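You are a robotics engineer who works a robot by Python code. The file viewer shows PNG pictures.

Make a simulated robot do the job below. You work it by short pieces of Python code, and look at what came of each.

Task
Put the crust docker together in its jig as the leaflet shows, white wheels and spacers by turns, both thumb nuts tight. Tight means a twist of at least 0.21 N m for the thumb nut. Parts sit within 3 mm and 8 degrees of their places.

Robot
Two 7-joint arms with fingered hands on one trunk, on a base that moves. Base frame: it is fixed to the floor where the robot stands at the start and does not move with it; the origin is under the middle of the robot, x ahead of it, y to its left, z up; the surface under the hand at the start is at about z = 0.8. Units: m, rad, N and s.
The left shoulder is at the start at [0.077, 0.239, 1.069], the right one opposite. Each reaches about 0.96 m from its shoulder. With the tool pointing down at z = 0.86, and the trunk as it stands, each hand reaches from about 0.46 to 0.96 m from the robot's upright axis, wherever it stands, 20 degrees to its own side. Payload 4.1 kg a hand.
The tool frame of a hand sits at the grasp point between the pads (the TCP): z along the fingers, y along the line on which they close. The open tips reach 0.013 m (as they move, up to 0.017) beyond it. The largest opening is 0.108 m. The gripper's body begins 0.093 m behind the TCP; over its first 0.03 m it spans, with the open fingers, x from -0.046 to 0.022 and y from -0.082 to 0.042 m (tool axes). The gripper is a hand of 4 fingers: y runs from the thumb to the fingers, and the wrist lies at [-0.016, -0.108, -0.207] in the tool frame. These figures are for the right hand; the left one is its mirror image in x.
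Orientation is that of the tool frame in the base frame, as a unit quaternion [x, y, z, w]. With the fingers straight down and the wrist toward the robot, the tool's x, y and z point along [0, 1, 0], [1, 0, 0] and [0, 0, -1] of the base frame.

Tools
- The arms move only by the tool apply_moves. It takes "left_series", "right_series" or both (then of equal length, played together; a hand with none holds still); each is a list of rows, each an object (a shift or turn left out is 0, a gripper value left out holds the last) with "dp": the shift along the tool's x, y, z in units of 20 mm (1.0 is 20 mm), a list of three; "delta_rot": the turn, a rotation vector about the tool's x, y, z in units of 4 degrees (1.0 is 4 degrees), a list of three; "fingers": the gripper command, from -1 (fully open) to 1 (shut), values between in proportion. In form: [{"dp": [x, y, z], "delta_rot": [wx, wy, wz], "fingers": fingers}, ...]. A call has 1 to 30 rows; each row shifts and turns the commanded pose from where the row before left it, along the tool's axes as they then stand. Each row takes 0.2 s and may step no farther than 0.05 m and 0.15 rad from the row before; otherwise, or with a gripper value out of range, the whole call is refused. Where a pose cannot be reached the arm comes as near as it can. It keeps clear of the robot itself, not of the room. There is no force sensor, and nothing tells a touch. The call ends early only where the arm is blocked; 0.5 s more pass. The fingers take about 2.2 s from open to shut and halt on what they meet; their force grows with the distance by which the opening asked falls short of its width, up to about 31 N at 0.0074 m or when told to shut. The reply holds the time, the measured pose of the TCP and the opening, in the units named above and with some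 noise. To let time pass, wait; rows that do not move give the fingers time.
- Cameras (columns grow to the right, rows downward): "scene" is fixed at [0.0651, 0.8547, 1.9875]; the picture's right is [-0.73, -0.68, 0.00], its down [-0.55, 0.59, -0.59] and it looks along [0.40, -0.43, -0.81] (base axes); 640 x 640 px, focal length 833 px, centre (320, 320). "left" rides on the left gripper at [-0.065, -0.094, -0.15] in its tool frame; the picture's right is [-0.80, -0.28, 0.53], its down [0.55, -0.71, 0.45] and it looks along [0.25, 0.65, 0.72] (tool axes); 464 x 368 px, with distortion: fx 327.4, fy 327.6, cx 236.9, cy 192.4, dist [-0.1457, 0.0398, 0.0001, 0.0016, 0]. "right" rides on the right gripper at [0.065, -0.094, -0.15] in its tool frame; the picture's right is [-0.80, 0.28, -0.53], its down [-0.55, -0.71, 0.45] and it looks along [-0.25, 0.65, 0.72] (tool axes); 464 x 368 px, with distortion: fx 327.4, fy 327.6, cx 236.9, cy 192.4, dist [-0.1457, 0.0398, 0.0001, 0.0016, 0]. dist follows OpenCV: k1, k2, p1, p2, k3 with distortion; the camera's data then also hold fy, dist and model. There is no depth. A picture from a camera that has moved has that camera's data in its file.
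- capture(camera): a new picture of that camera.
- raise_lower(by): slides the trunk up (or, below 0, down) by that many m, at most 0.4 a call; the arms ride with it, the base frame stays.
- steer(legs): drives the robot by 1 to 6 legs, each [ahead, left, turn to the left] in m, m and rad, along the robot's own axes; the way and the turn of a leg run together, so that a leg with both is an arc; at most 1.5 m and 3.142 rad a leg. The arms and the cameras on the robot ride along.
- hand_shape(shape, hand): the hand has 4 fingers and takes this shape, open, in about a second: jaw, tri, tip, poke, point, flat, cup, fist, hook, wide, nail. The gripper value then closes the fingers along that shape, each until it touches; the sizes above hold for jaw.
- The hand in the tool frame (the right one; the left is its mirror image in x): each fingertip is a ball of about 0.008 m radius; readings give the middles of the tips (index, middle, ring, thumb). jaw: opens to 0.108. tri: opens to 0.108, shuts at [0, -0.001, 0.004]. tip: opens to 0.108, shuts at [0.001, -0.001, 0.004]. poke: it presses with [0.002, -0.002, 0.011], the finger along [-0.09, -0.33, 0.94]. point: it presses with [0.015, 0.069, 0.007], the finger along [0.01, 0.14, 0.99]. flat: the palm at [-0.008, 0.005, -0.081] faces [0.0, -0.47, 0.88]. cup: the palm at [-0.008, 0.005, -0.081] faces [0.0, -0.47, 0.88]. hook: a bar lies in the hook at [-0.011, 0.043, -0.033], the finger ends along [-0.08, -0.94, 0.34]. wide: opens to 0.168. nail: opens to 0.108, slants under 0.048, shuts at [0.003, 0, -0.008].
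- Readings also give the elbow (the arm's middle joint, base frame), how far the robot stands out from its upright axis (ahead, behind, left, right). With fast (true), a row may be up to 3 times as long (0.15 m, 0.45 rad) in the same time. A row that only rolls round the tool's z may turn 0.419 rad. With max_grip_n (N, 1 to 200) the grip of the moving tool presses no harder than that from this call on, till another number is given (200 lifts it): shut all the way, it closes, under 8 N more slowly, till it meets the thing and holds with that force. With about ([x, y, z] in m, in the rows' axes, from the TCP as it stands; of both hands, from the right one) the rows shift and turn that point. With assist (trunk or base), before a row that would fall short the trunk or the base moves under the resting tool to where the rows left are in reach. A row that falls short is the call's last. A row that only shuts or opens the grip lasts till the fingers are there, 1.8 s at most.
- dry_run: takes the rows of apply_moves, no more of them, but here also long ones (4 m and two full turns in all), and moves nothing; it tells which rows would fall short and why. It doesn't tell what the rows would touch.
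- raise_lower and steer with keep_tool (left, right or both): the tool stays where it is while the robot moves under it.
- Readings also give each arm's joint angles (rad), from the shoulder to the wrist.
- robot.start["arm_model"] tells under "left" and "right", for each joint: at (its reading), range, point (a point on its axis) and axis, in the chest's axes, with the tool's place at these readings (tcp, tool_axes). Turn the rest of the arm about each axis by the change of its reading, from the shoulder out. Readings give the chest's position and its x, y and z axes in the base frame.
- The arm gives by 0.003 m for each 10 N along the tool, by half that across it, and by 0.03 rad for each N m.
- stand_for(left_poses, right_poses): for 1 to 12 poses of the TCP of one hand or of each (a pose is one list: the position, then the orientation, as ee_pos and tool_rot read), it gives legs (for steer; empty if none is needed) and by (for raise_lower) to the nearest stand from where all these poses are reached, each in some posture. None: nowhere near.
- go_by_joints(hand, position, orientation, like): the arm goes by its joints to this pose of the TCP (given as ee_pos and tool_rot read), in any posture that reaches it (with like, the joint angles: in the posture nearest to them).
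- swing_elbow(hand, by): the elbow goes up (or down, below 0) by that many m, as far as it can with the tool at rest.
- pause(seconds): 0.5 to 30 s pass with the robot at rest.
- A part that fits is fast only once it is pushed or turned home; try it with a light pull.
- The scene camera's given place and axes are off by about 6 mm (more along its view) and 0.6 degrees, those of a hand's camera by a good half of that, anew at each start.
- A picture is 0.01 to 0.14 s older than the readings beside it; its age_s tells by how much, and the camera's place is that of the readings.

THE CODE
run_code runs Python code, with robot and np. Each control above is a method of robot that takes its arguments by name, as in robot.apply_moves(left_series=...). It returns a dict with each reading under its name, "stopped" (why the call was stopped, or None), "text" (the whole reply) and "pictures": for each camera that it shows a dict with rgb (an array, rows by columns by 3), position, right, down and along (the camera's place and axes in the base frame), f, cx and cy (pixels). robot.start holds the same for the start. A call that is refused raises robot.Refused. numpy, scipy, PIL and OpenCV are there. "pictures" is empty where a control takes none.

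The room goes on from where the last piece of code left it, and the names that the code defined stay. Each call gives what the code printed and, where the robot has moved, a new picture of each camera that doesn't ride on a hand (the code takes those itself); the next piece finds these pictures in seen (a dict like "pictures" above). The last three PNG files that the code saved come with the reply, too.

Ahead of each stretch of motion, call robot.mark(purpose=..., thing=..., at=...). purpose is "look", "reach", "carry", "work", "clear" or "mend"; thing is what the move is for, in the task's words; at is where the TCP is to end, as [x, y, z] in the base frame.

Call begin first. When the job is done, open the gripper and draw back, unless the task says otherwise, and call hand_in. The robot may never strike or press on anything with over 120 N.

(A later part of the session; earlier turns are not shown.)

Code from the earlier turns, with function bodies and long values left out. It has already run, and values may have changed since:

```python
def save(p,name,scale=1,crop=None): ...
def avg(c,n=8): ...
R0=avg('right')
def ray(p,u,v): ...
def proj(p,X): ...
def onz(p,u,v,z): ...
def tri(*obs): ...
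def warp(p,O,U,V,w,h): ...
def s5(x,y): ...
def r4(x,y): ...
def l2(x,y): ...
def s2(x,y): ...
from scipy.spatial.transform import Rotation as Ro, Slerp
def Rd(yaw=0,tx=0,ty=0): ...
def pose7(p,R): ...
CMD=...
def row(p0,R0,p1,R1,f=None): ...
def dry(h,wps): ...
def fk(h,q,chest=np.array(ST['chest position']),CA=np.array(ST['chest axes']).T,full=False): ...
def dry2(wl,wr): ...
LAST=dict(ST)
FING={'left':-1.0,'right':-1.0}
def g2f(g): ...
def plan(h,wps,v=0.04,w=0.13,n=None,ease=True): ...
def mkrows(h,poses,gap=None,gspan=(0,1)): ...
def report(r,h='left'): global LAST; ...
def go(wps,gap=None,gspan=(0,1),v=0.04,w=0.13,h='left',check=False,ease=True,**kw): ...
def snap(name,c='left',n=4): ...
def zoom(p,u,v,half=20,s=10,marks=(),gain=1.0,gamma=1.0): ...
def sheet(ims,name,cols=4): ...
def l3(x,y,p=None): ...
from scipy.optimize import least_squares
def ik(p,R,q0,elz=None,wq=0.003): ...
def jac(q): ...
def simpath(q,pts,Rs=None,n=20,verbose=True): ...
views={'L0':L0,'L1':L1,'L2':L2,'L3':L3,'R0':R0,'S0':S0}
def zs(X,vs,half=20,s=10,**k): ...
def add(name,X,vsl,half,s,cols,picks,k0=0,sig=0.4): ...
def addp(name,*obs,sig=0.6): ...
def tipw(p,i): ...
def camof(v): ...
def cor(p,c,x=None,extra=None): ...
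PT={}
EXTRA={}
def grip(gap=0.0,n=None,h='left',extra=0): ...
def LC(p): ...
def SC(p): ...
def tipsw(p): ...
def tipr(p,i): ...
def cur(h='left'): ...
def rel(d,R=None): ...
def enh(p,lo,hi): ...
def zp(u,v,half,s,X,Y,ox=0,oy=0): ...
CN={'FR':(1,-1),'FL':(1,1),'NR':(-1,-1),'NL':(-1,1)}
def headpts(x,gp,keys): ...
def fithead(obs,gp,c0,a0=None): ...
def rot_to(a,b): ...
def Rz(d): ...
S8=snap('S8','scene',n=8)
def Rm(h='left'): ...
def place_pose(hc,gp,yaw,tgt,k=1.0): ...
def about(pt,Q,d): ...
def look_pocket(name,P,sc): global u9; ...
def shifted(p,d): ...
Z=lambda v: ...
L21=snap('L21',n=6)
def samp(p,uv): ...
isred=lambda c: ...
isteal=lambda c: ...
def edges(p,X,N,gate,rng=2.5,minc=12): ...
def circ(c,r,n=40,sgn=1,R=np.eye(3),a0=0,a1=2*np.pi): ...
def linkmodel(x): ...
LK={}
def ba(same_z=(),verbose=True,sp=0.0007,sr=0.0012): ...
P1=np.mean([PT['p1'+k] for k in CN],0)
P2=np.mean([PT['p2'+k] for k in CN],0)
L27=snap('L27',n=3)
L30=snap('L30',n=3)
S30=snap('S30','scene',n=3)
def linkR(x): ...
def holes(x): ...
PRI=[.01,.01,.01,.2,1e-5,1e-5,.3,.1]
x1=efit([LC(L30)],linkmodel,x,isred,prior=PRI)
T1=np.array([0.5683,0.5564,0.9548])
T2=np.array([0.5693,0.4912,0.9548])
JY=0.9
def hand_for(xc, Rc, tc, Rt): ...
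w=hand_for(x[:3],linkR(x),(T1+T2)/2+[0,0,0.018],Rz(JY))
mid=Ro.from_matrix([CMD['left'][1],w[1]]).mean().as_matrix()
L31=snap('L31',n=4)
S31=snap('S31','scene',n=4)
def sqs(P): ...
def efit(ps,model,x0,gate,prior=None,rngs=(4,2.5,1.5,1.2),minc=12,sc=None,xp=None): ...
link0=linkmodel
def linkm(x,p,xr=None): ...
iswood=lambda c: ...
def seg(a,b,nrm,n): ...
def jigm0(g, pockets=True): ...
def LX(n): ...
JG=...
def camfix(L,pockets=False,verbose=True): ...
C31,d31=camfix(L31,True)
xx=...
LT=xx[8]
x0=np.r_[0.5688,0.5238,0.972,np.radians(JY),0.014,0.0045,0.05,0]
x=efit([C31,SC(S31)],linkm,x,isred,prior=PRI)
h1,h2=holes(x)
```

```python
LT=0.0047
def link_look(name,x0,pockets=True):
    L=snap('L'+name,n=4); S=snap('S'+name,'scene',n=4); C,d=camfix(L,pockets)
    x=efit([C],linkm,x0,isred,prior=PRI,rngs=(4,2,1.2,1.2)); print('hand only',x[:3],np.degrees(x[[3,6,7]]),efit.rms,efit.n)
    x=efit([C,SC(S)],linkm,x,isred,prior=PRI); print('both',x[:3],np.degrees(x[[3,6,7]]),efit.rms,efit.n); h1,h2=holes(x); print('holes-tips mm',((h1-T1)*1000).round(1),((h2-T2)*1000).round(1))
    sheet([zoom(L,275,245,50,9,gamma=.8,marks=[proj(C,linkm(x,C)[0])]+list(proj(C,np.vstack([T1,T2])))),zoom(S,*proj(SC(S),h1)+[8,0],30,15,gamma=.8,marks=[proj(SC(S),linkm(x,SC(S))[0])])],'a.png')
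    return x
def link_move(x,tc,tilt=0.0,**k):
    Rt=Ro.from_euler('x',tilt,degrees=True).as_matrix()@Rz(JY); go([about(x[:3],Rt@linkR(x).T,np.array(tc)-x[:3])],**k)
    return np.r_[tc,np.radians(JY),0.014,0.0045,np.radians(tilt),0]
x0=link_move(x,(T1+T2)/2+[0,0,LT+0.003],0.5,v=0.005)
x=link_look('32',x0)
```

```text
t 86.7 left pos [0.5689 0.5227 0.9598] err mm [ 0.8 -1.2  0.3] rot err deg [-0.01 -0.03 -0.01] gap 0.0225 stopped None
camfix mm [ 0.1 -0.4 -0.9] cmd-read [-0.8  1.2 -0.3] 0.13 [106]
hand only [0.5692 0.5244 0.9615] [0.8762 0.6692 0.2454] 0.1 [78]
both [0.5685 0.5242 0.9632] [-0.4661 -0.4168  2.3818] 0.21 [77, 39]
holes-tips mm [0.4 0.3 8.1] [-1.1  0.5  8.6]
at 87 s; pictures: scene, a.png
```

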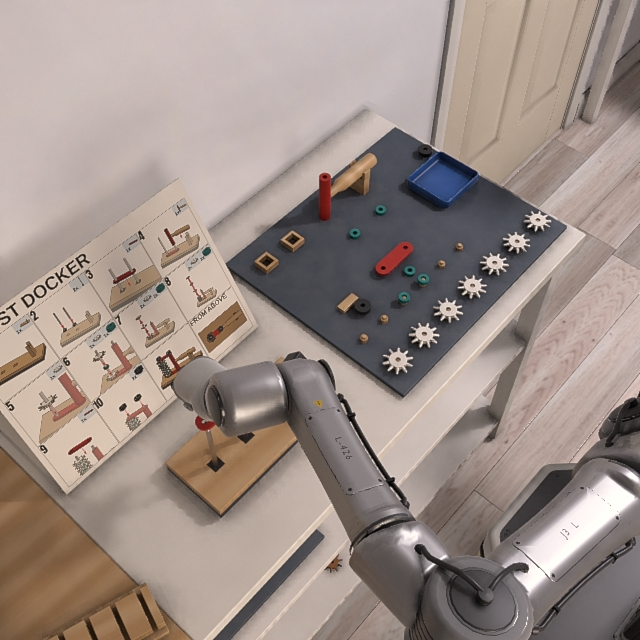

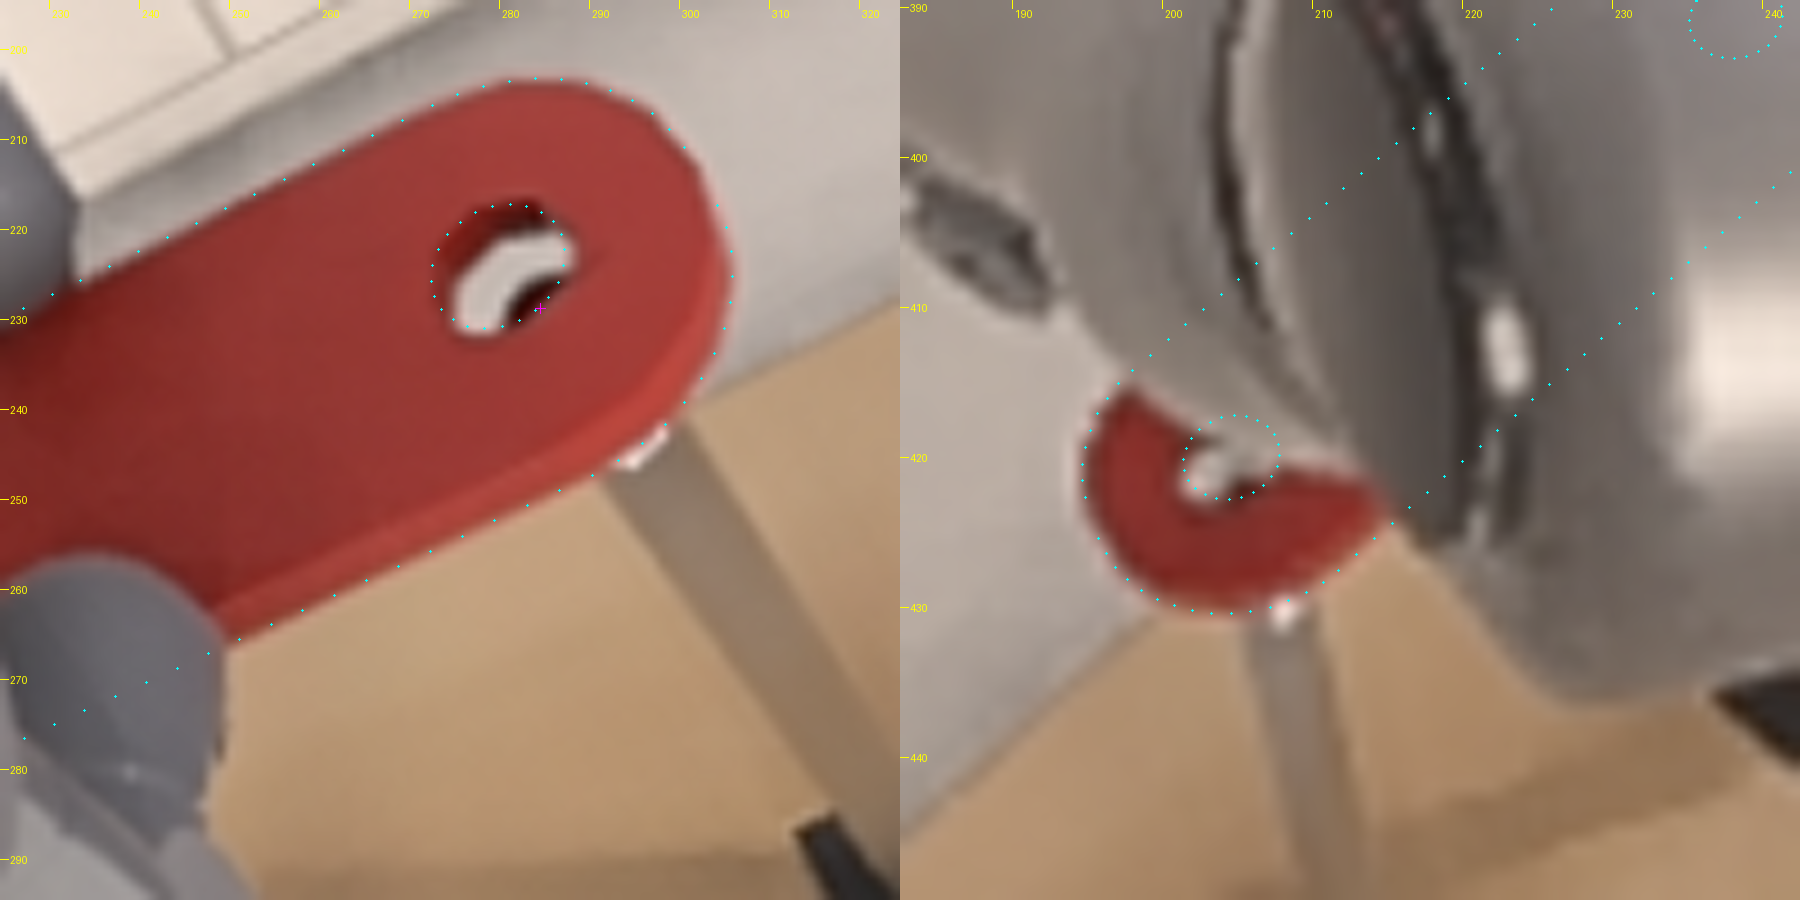

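```python
go([rel([0,-0.0004,-0.004]),rel([0,-0.0004,-0.013])],v=0.004)
x=link_look('33',np.r_[0.5688,0.5238,0.950,np.radians(JY),0.014,0.0045,0,0])
```

```text
t 88.0 left pos [0.5676 0.523  0.9474] err mm [-0.5 -0.5  0.9] rot err deg [-0.01 -0.03 -0.01] gap 0.0225 stopped None
camfix mm [ 0.4 -0.5  0.2] cmd-read [ 0.5  0.5 -0.9] 0.09 [106]
hand only [0.5699 0.5237 0.9474] [ 0.8626  3.0575 -0.2898] 0.12 [71]
both [0.5686 0.5237 0.9498] [0.2266 2.3776 1.8818] 0.16 [70, 36]
holes-tips mm [ 0.2 -0.2 -3.6] [-0.6  0.  -6.4]
at 88 s; pictures: scene, a.png
```

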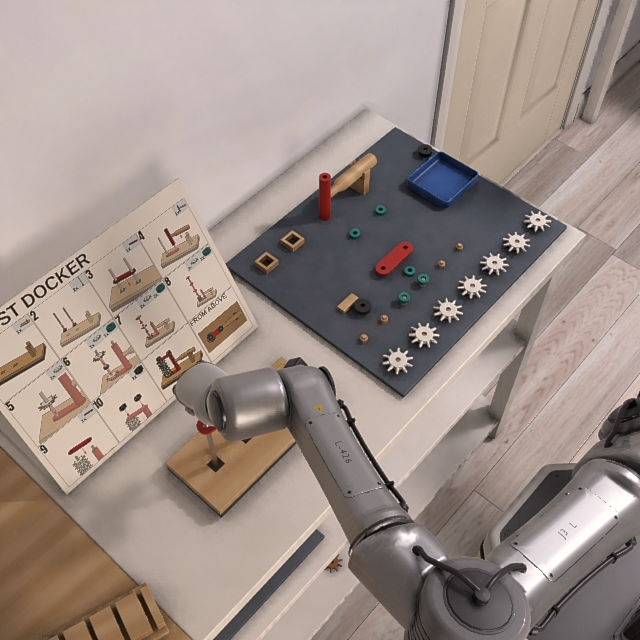

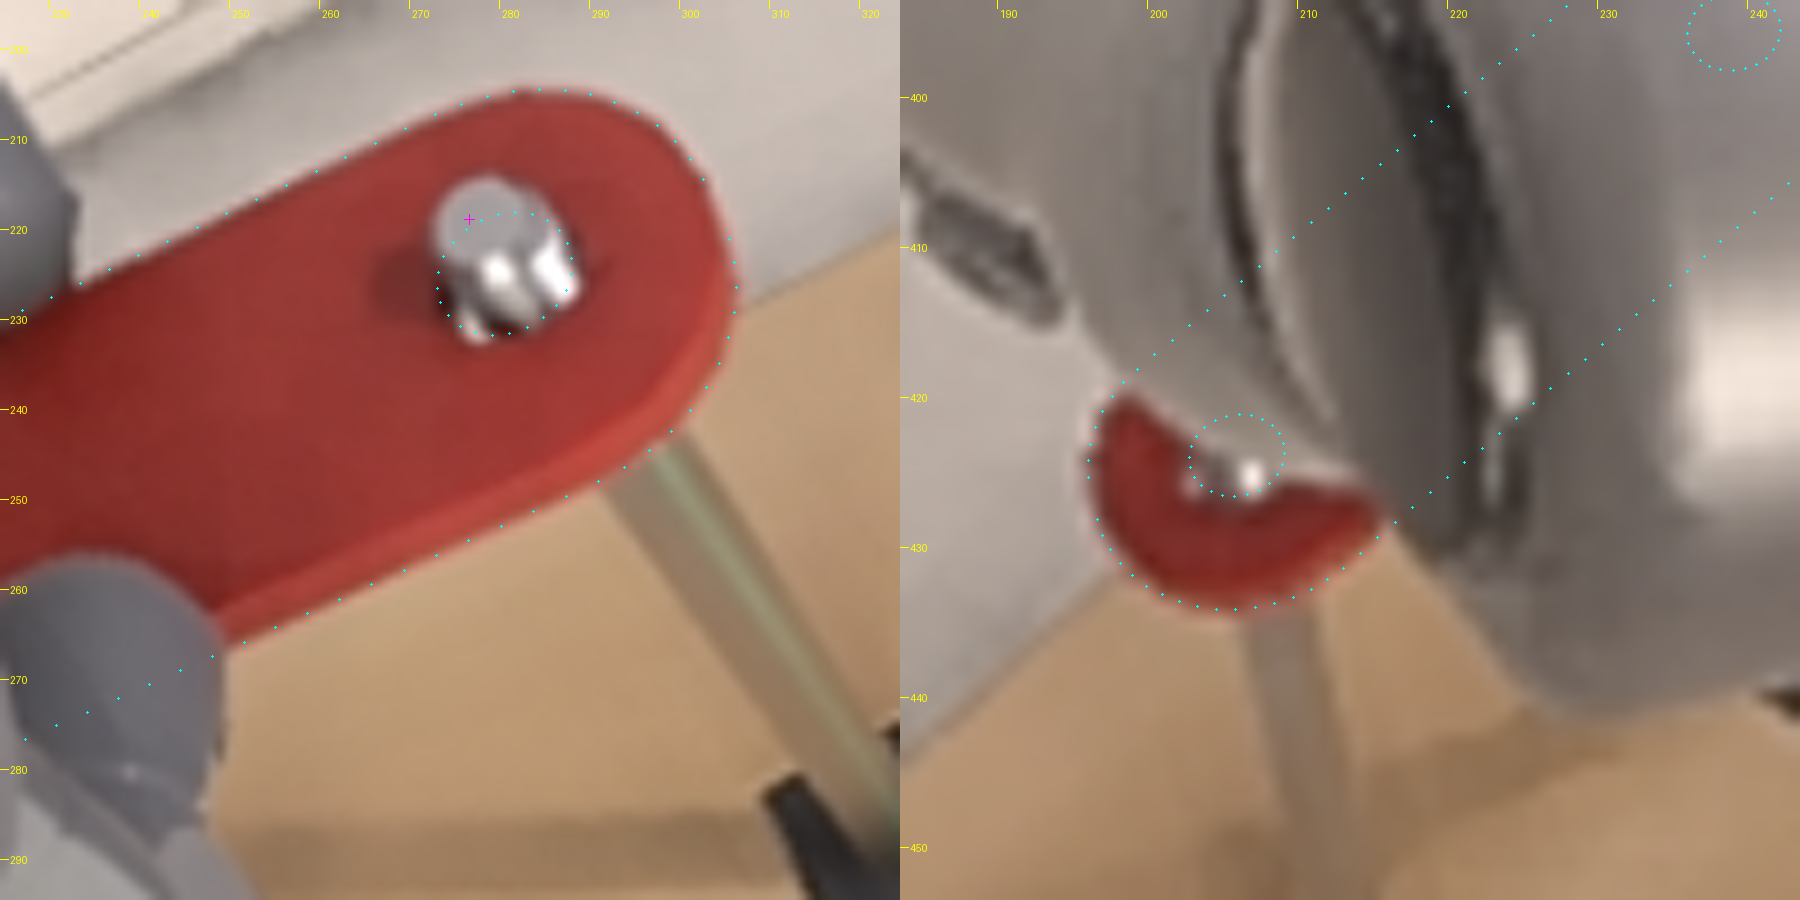

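```python
go([rel([0,0.0002,-0.027])],v=0.009)
robot.mark(purpose='clear',thing='first link',at=[0.569,0.524,0.99])
grip(0.042,8)
go([rel([0,0,0.06])],v=0.03)
L34=snap('L34',n=4); S34=snap('S34','scene',n=4)
sheet([zoom(L34,290,280,75,6,gamma=.8),zoom(S34,228,440,45,10,gamma=.8)],'a.png')
```

```text
t 89.5 left pos [0.5684 0.5228 0.9204] err mm [ 0.3 -0.9  0.9] rot err deg [ 0.16 -0.19  0.  ] gap 0.0222 stopped None
t 91.2 left pos [0.5679 0.523  0.924 ] err mm [-0.2 -0.7  4.5] rot err deg [ 0.48 -0.2  -0.16] gap 0.0414 stopped None
  tips [[-0.0009, 0.0289, -0.0077], [0.0082, -0.0042, -0.0511], [0.0267, -0.0077, -0.0605], [0.0012, -0.0288, -0.0089]]
t 92.5 left pos [0.5684 0.5223 0.98  ] err mm [ 0.3 -1.4  0.5] rot err deg [ 0.07  0.04 -0.09] gap 0.0421 stopped None
at 92 s; pictures: scene, a.png
```

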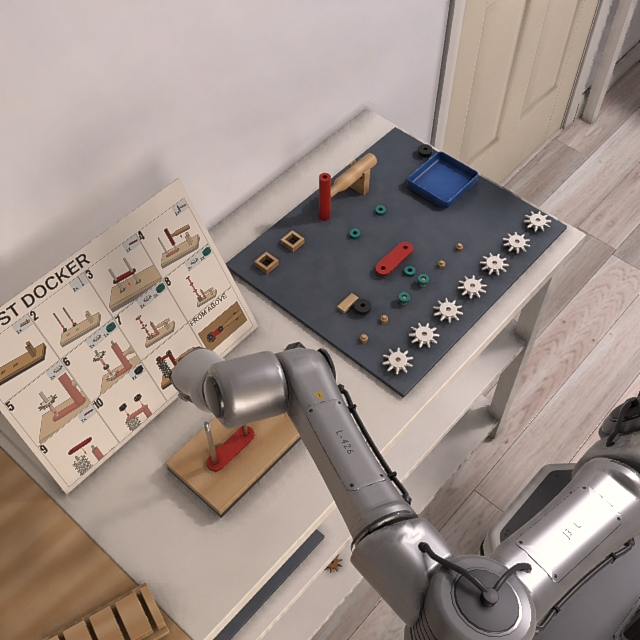

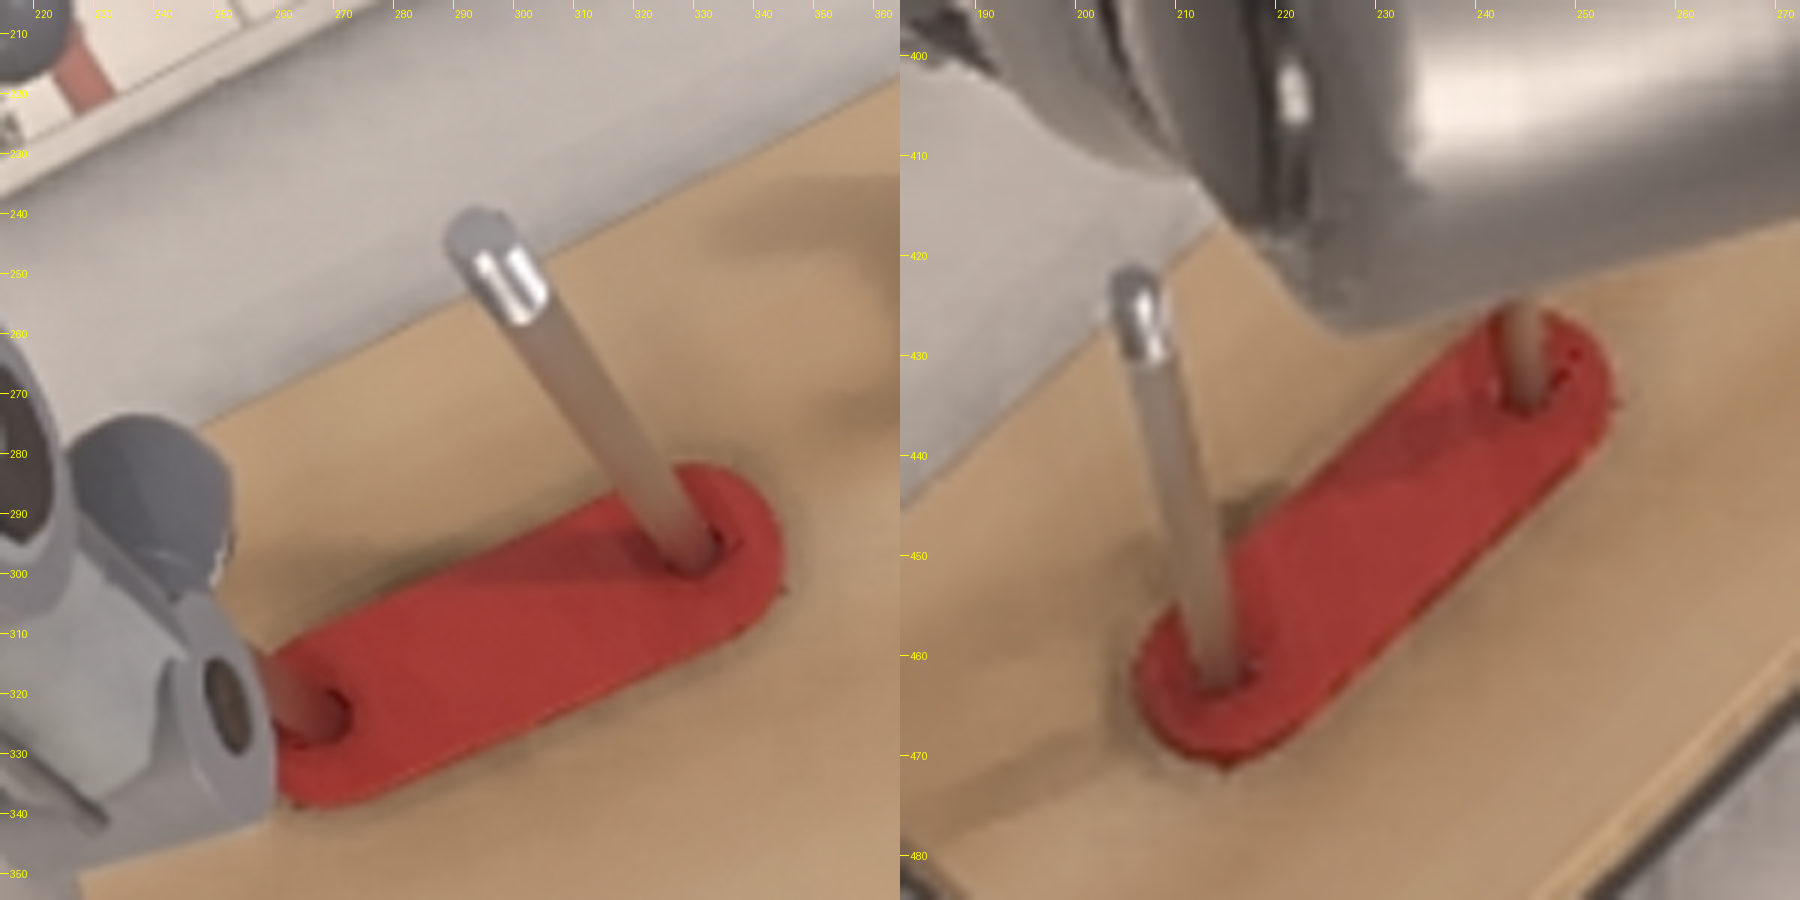

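```python
def edges(p,X,N,*a):
    if len(a)==4: T,gate,rng,minc=a
    else: gate,rng,minc=a; T=np.cross(N,[0,0,1.])
    uv=proj(p,X); n=proj(p,X+N*1e-4)-uv
    T=T/(np.linalg.norm(T,axis=1,keepdims=True)+1e-12); t=proj(p,X+T*1e-4)-uv; t/=np.linalg.norm(t,axis=1,keepdims=True)+1e-12
    nn=np.stack([t[:,1],-t[:,0]],1); nn*=np.sign((nn*n).sum(1))[:,None]
    s=np.arange(-rng-1.5,rng+1.51,0.25); C=samp(p,uv[:,None]+s[None,:,None]*nn[:,None])
    G=np.linalg.norm(C[:,4:]-C[:,:-4],axis=2); sg=s[2:-2]; out=[]; GT=gate(C)
    for i in range(len(X)):
        if not(2<uv[i,0]<p['rgb'].shape[1]-3 and 2<uv[i,1]<p['rgb'].shape[0]-3): continue
        g=G[i]; cand=[k for k in range(4,len(g)-4) if g[k]>=g[k-1] and g[k]>=g[k+1] and g[k]>minc and GT[i,k-3] and (edges.inner or not GT[i,min(k+7,len(s)-1)])]
        if not cand: continue
        k=max(cand,key=lambda k:g[k]*np.exp(-(sg[k]/rng)**2)); ww=np.clip(g[k-4:k+5]-0.5*g[k],0,None); o=(sg[k-4:k+5]*ww).sum()/ww.sum()
        out.append((i,uv[i]+o*nn[i],nn[i]))
    return out
edges.inner=True
def cyl(p,A,B,r,n=25,caps=(True,True),pr=None):
    A=np.array(A);B=np.array(B); ax=(B-A)/np.linalg.norm(B-A); v=p['position']-A; v=v-ax*(v@ax); D=np.linalg.norm(v); e1=v/D; e2=np.cross(ax,e1)
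    th=np.arccos(r/D); X=[];N=[];T=[]
    for s in(1,-1):
        nn=np.cos(th)*e1+s*np.sin(th)*e2; a,b=seg(A+r*nn,B+r*nn,nn,n); X.append(a);N.append(b);T.append(np.tile(ax,(n,1)))
    for C,sg,on in((A,-1,caps[0]),(B,1,caps[1])):
        if not on: continue
        facing=((p['position']-C)@ax)*sg>0
        a=np.linspace(th,2*np.pi-th,20) if facing else np.linspace(-th,th,20)
        nn=np.cos(a)[:,None]*e1+np.sin(a)[:,None]*e2; X.append(C+r*nn);N.append(nn);T.append(np.cross(ax,nn))
    return np.vstack(X),np.vstack(N),np.vstack(T)
def cat(*ms): return tuple(np.vstack([m[i] for m in ms]) for i in range(3))
isred2=lambda c:(c[...,0]>1.7*c[...,1])&(c[...,0]>45)
def tubem(x,p,xr=None):
    ax=np.array([x[3],x[4],1.]); ax/=np.linalg.norm(ax); return cyl(p,x[:3],x[:3]+ax*x[5],x[6])
edges.inner=False
vsH=[LX('L21'),LX('L14'),LX('L2'),LX('L1'),cor(R0,'right'),SC(S8)]
TB=efit(vsH,tubem,[0.8016,0.0563,0.8125,0,0,0.106,0.01],isred2,prior=[.005,.005,.005,.05,.05,.01,.003]); print(TB,efit.rms,efit.n)
def hanm(x,p,xr=None):
    d=np.array([np.sin(x[2]),-np.cos(x[2]),x[3]]); o=np.array([x[0],TB[1],x[1]]); return cyl(p,o+d*0.062,o+d*x[4],x[5],caps=(False,True))
HN=efit([vsH[0],vsH[4],vsH[5],vsH[1]],hanm,[0.8016,0.8655,0.02,0,0.15,0.013],iswood,prior=[.005,.005,.1,.05,.02,.003],rngs=(7,5,3,2,1.2)); print(HN,np.degrees(HN[2]),efit.rms,efit.n)
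p=vsH[0]
sheet([zoom(L21,285,80,90,5,marks=[proj(p,tubem(TB,p)[0]),proj(p,hanm(HN,p)[0])]),zoom(R0,175,165,75,6,marks=[proj(vsH[4],tubem(TB,vsH[4])[0]),proj(vsH[4],hanm(HN,vsH[4])[0])])],'a.png')
print('cradle',onz(p,1025/3,248/3,0.8125),onz(p,1060/3,222/3,0.8125),tri((p,1005/3,96/3),(vsH[4],833/4,803/4)))
```

```text
[ 0.8019  0.0564  0.813  -0.0015 -0.0024  0.105   0.0108] 0.15 [88, 90, 89, 88, 87, 90]
[ 0.8014  0.8658  0.0254 -0.0049  0.1383  0.0129] 1.4565435662778847 0.1 [49, 53, 58, 4]
cradle [ 0.7846 -0.0372  0.8125] [ 0.7851 -0.0525  0.8125] (array([ 0.7905, -0.0535,  0.8667]), [0.0001, 0.0001])
at 92 s; pictures: a.png
```

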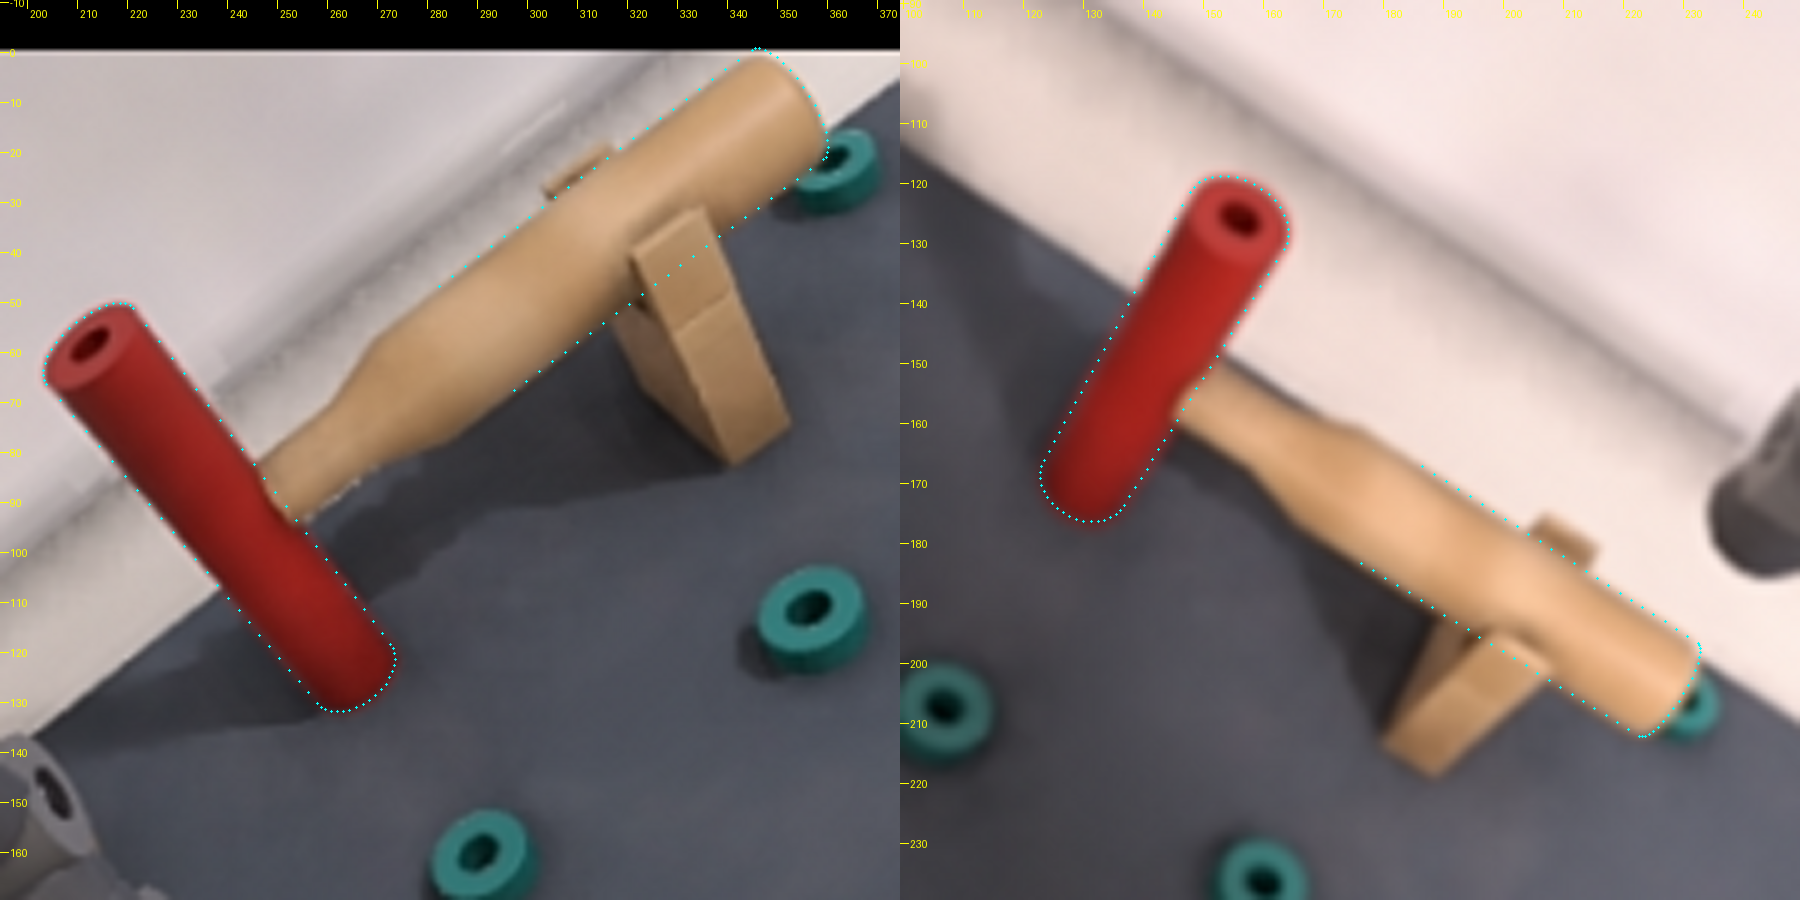

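```python
def shape(s):
    r=robot.hand_shape(shape=s,hand='left'); FING['left']=-1.0; report(r)
c=np.array([0.8040,-0.0077,0.867]); Rg=Rd(1.3,-2.3)
robot.mark(purpose='reach',thing='handle',at=list(c))
shape('tri')
go([([0.60,0.42,1.0],Rd(1)),([0.72,0.13,0.99],Rg),(c+[-0.006,0.002,0.085],Rg),(c+[0,0,0.05],Rg)],gap=0.046,check=True,max_grip_n=30)
print(LAST['left_joint angles'],LAST['left_elbow'])
L35=snap('L35',n=4); p=LC(L35)
save(L35,'l.png',3); print(proj(p,hanm(HN,p)[0])[[0,24,25,49]]*3+1)
```

```text
t 93.4 left pos [0.568  0.5222 0.9802] err mm [-0.1 -1.5  0.7] rot err deg [ 0.07  0.04 -0.09] gap 0.1012 stopped None
t 97.9 left pos [ 0.8047 -0.0081  0.9159] err mm [ 0.7 -0.4 -1.1] rot err deg [-0.02  0.03 -0.17] gap 0.0451 stopped None
[1.421, 0.429, -1.107, 1.325, 0.803, -1.407, 1.178] [0.4734, 0.2666, 1.0479]
[[ 842.2003  883.5735]
 [1134.1948  713.8908]
 [ 786.9696  787.5882]
 [1068.2193  614.5525]]
at 98 s; pictures: scene, l.png
```

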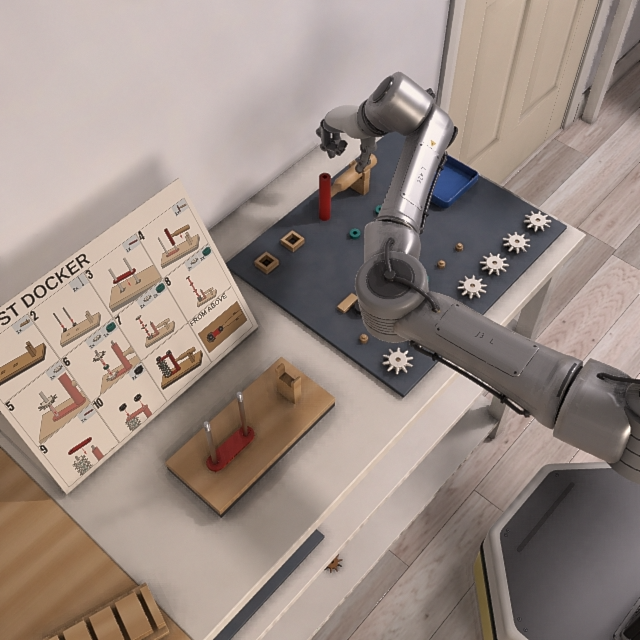

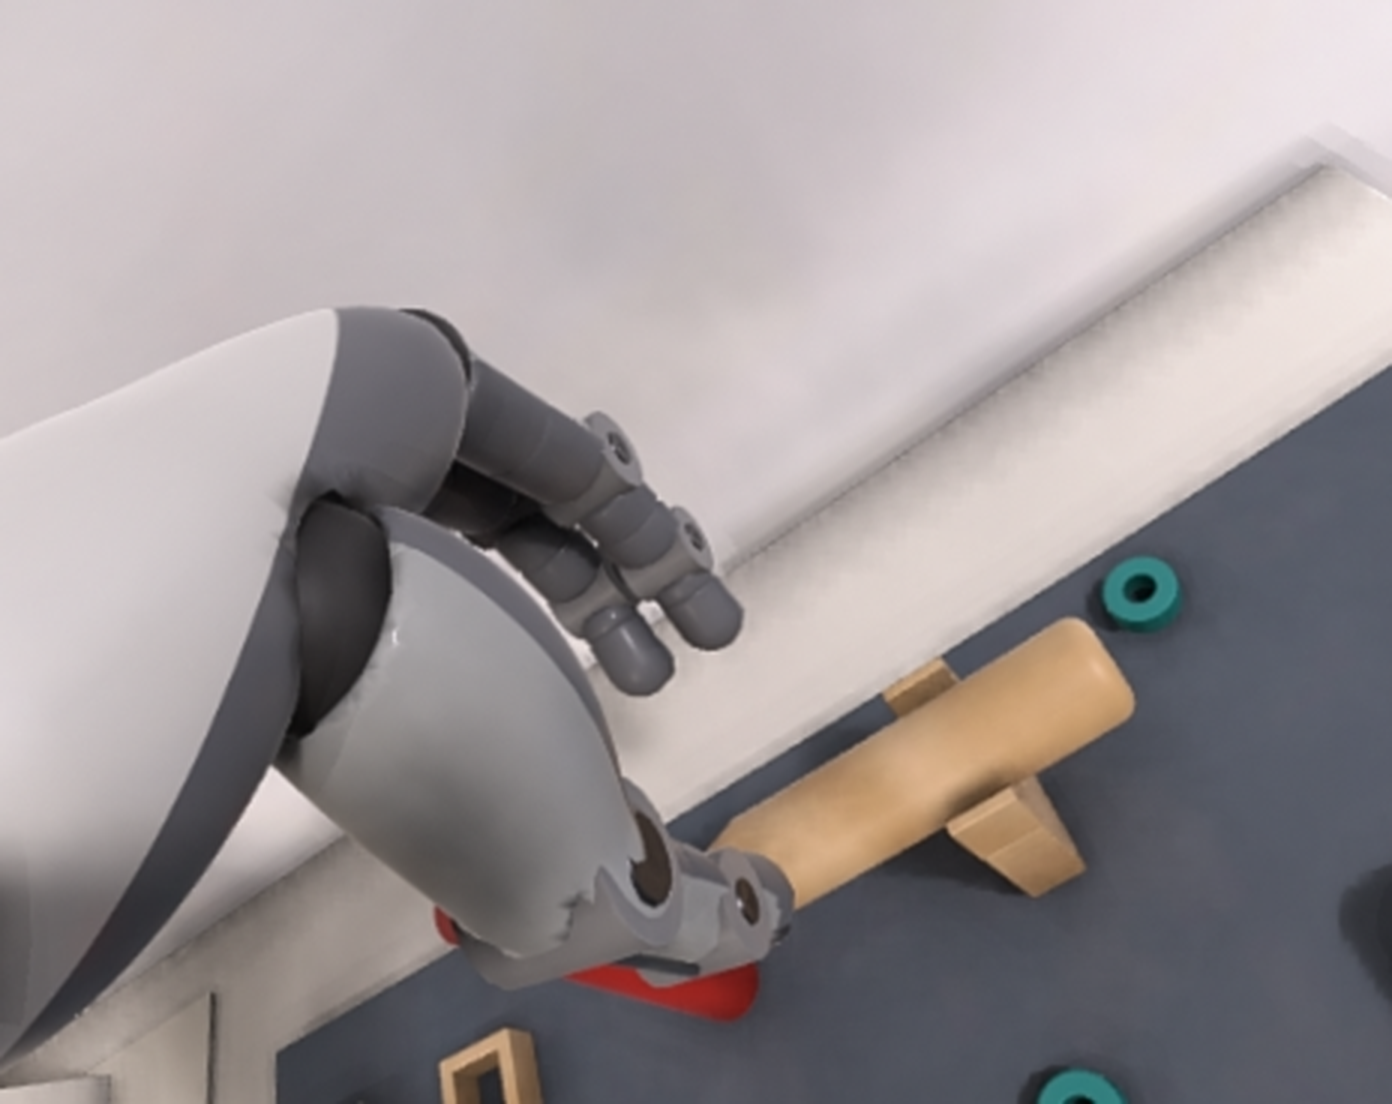

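```python
print('sp5',onz(p,1140/3-.3,589/3-.3,0.8215))
go([(c,Rg)],gap=0.04,v=0.025)
grip(0,20,extra=1)
L36=snap('L36',n=3)
robot.mark(purpose='carry',thing='handle',at=[0.570,0.427,0.884])
go([rel([0,0,0.04])],v=0.015); print(LAST['left_fingertips'])
L37=snap('L37',n=3); S37=snap('S37','scene',n=3)
sheet([zoom(L36,240,250,110,4,gamma=.8),zoom(L37,240,250,110,4,gamma=.8)],'b.png')
x=efit([LC(L37),SC(S37)],tubem,TB+[0,0,0.04,0,0,0,0],isred2,prior=[.005,.005,.005,.1,.1,1e-5,1e-5],rngs=(6,4,2,1.2)); print(x,efit.rms,efit.n,x[:3]-cur())
sheet([zoom(L37,180,280,90,5,gamma=.8,marks=[proj(LC(L37),tubem(x,LC(L37))[0])]),zoom(S37,335,175,45,10,gamma=.8,marks=[proj(SC(S37),tubem(x,SC(S37))[0])])],'a.png')
```

```text
sp5 [ 0.8416 -0.1022  0.8215]
t 99.3 left pos [ 0.8046 -0.0078  0.8667] err mm [ 0.6 -0.1 -0.3] rot err deg [-0.02  0.03 -0.17] gap 0.0397 stopped None
t 100.8 left pos [ 0.8045 -0.0078  0.8664] err mm [ 0.5 -0.1 -0.6] rot err deg [-0.02  0.03 -0.17] gap 0.02 stopped None
  tips [[-0.0088, 0.0168, 0.0047], [0.0097, 0.0163, 0.0039], [0.0276, -0.0072, -0.0643], [0.0017, -0.0203, 0.0032]]
t 102.1 left pos [ 0.8046 -0.0079  0.9068] err mm [ 0.6 -0.2 -0.2] rot err deg [-0.02  0.03 -0.17] gap 0.0193 stopped None
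[[-0.0105, 0.016, 0.004], [0.0091, 0.0161, 0.0037], [0.0263, -0.0038, -0.0713], [0.0017, -0.0203, 0.0032]]
[ 0.802   0.0553  0.8523 -0.0264  0.003   0.105   0.0108] 0.16 [48, 89] [-0.0026  0.0632 -0.0545]
at 102 s; pictures: scene, b.png, a.png
```

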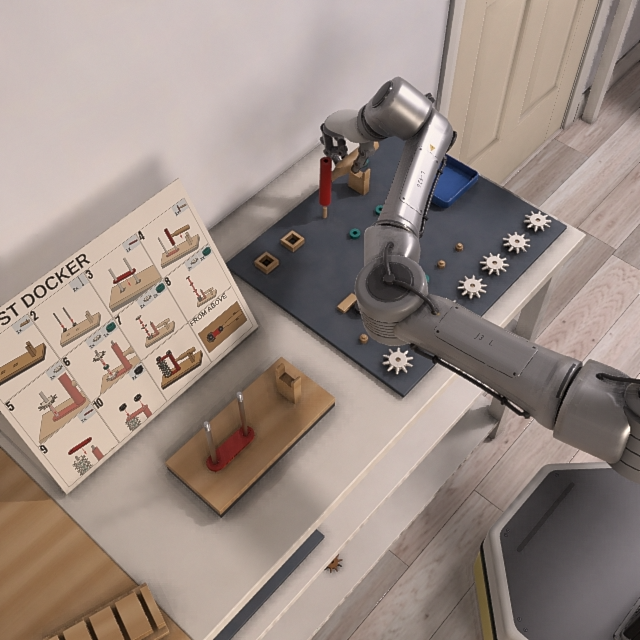

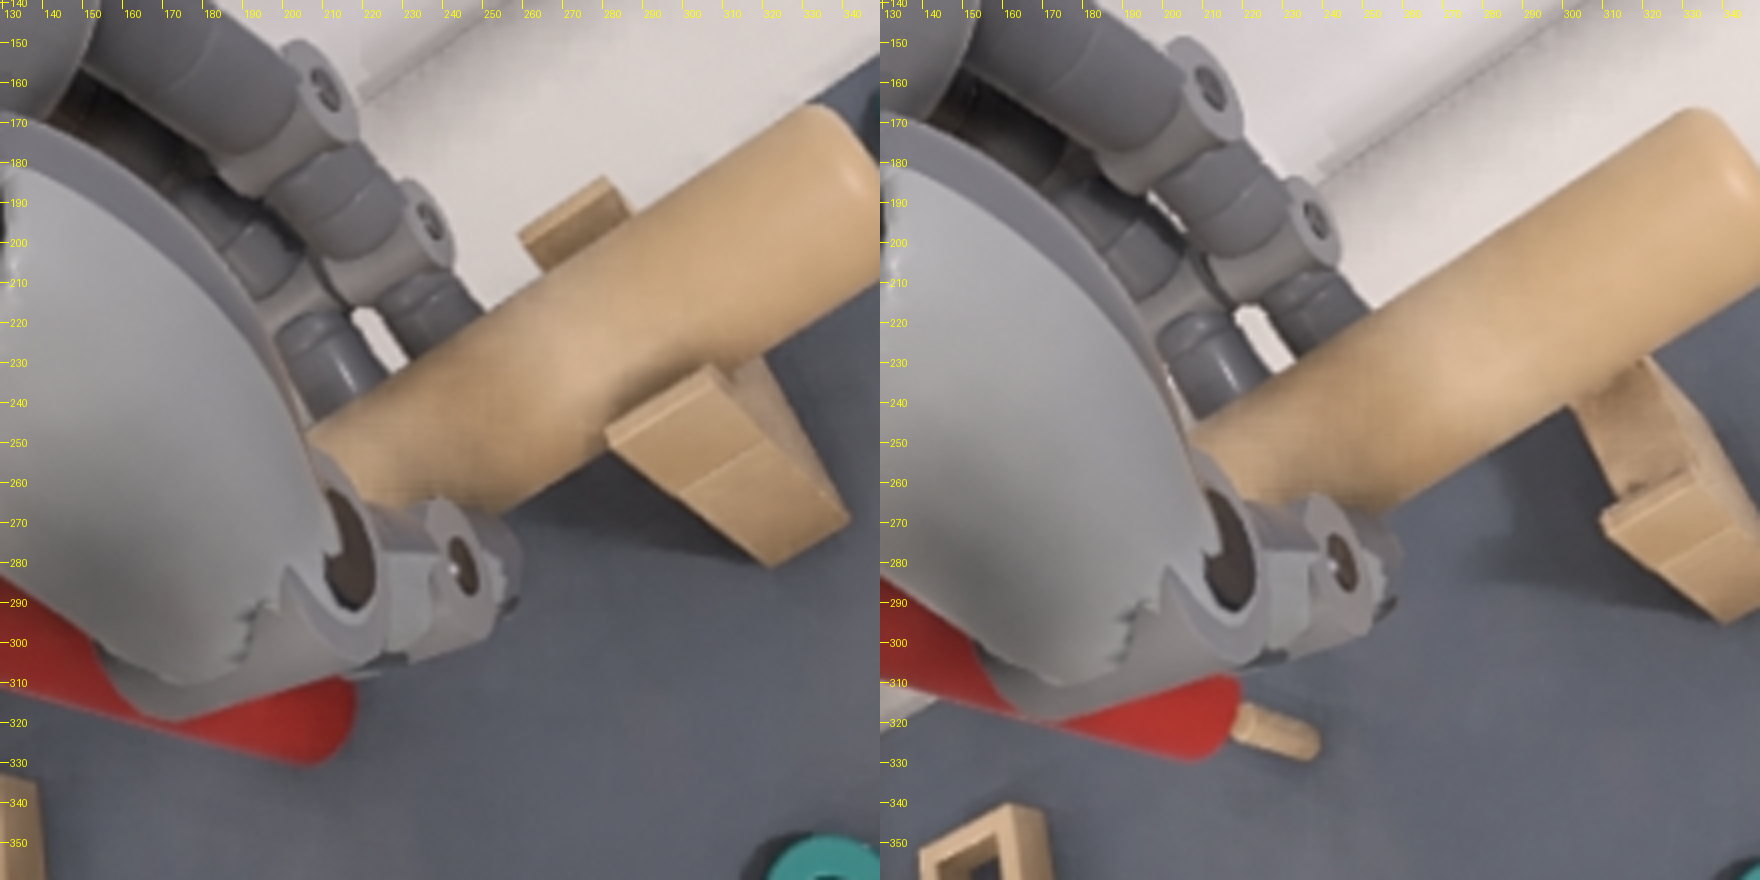

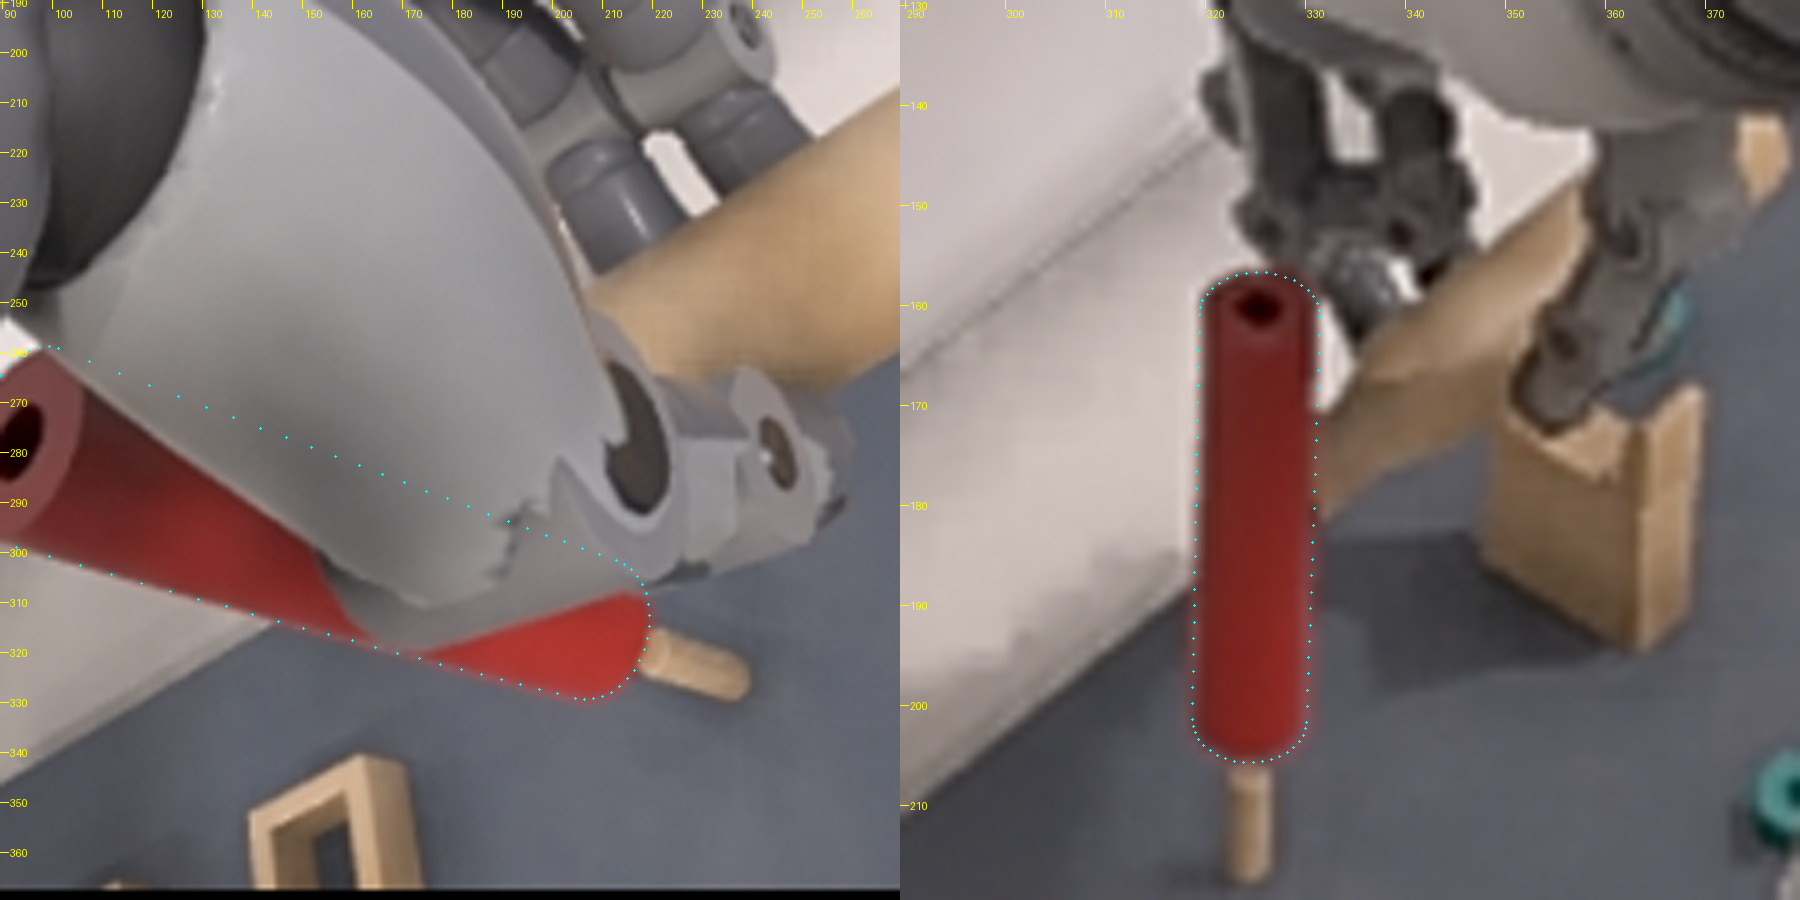

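```python
def tubeR(x,yaw): return rot_to([0,0,1],[x[3],x[4],1])@Rz(yaw)
w=hand_for(x[:3],tubeR(x,1.3),T2+[0,0,0.012],Rz(JY)); print(w[0])
R_=CMD['left'][1]
wps=[([0.802,-0.004,0.94],R_),([0.76,0.08,1.0],R_),([0.61,0.36,1.035],w[1]),(w[0]+[0.003,-0.006,0.01],w[1]),w]
print(dry('left',wps+[(w[0]-[0,0,0.14],w[1]),(w[0]-[0,0,0.04],w[1]),([0.52,0.21,0.95],Rd()),([0.5,0.21,0.835],Rd()),([0.6,0.1,0.95],Rd()),([0.8,0,0.9],Rd())])['text'][:300])
go(wps,v=0.035,check=True); print(LAST['left_joint angles'],LAST['left_elbow'],LAST['left_fingertips'])
def tube_look(name,x0):
    L=snap('L'+name,n=4); S=snap('S'+name,'scene',n=4); edges.inner=True; C,d=camfix(L,False); edges.inner=False
    x=efit([C],tubem,x0,isred2,prior=[.005,.005,.005,.1,.1,1e-5,1e-5],rngs=(6,4,2,1.2)); print('hand',((x[:3]-T2)*1000).round(1),np.degrees(x[3:5]).round(1),efit.rms,efit.n)
    x=efit([C,SC(S)],tubem,x,isred2,prior=[.005,.005,.005,.1,.1,1e-5,1e-5],rngs=(3,2,1.2)); print('both',((x[:3]-T2)*1000).round(1),np.degrees(x[3:5]).round(1),efit.rms,efit.n)
    sheet([zoom(L,180,280,112,4,gamma=.8,marks=[proj(C,tubem(x,C)[0]),proj(C,cyl(C,P2,T2,0.004)[0]),proj(C,jigm0(JG,False)[0])]),zoom(S,238,395,45,10,gamma=.8,marks=[proj(SC(S),tubem(x,SC(S))[0])])],'a.png'); return x
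x=tube_look('38',np.r_[T2+[0,0,0.012],0,0,TB[5:]])
```

```text
[0.5729 0.4278 1.0211]
left hand would fall short: row 8, 9 (row 8: joint 4, 6 at its end (1 is at the shoulder); short by 0.012 m and 0.0 rad; another posture of the arm reaches the last pose; with assist the robot looks for a place from which the rows are in reach)
left fingertips at the last pose, as now bent (base fra
t 106.8 left pos [0.5737 0.4281 1.023 ] err mm [0.8 0.3 1.9] rot err deg [0.11 0.14 0.24] gap 0.0188 stopped None
[0.82, 1.681, -0.517, 2.168, 1.379, -1.241, 0.848] [0.1687, 0.6036, 1.1482] [[-0.0099, 0.0157, 0.0039], [0.0091, 0.0161, 0.0037], [0.0263, -0.0038, -0.0713], [0.0017, -0.0203, 0.0032]]
camfix mm [ 0.3 -1.9 -1. ] cmd-read [-0.8 -0.3 -1.9] 0.19 [70]
hand [ 3.2 -0.8 11.2] [-0.8  0.9] 0.12 [54]
both [ 3.6  0.1 11.2] [-1.1  0.2] 0.16 [50, 89]
at 107 s; pictures: scene, a.png
```

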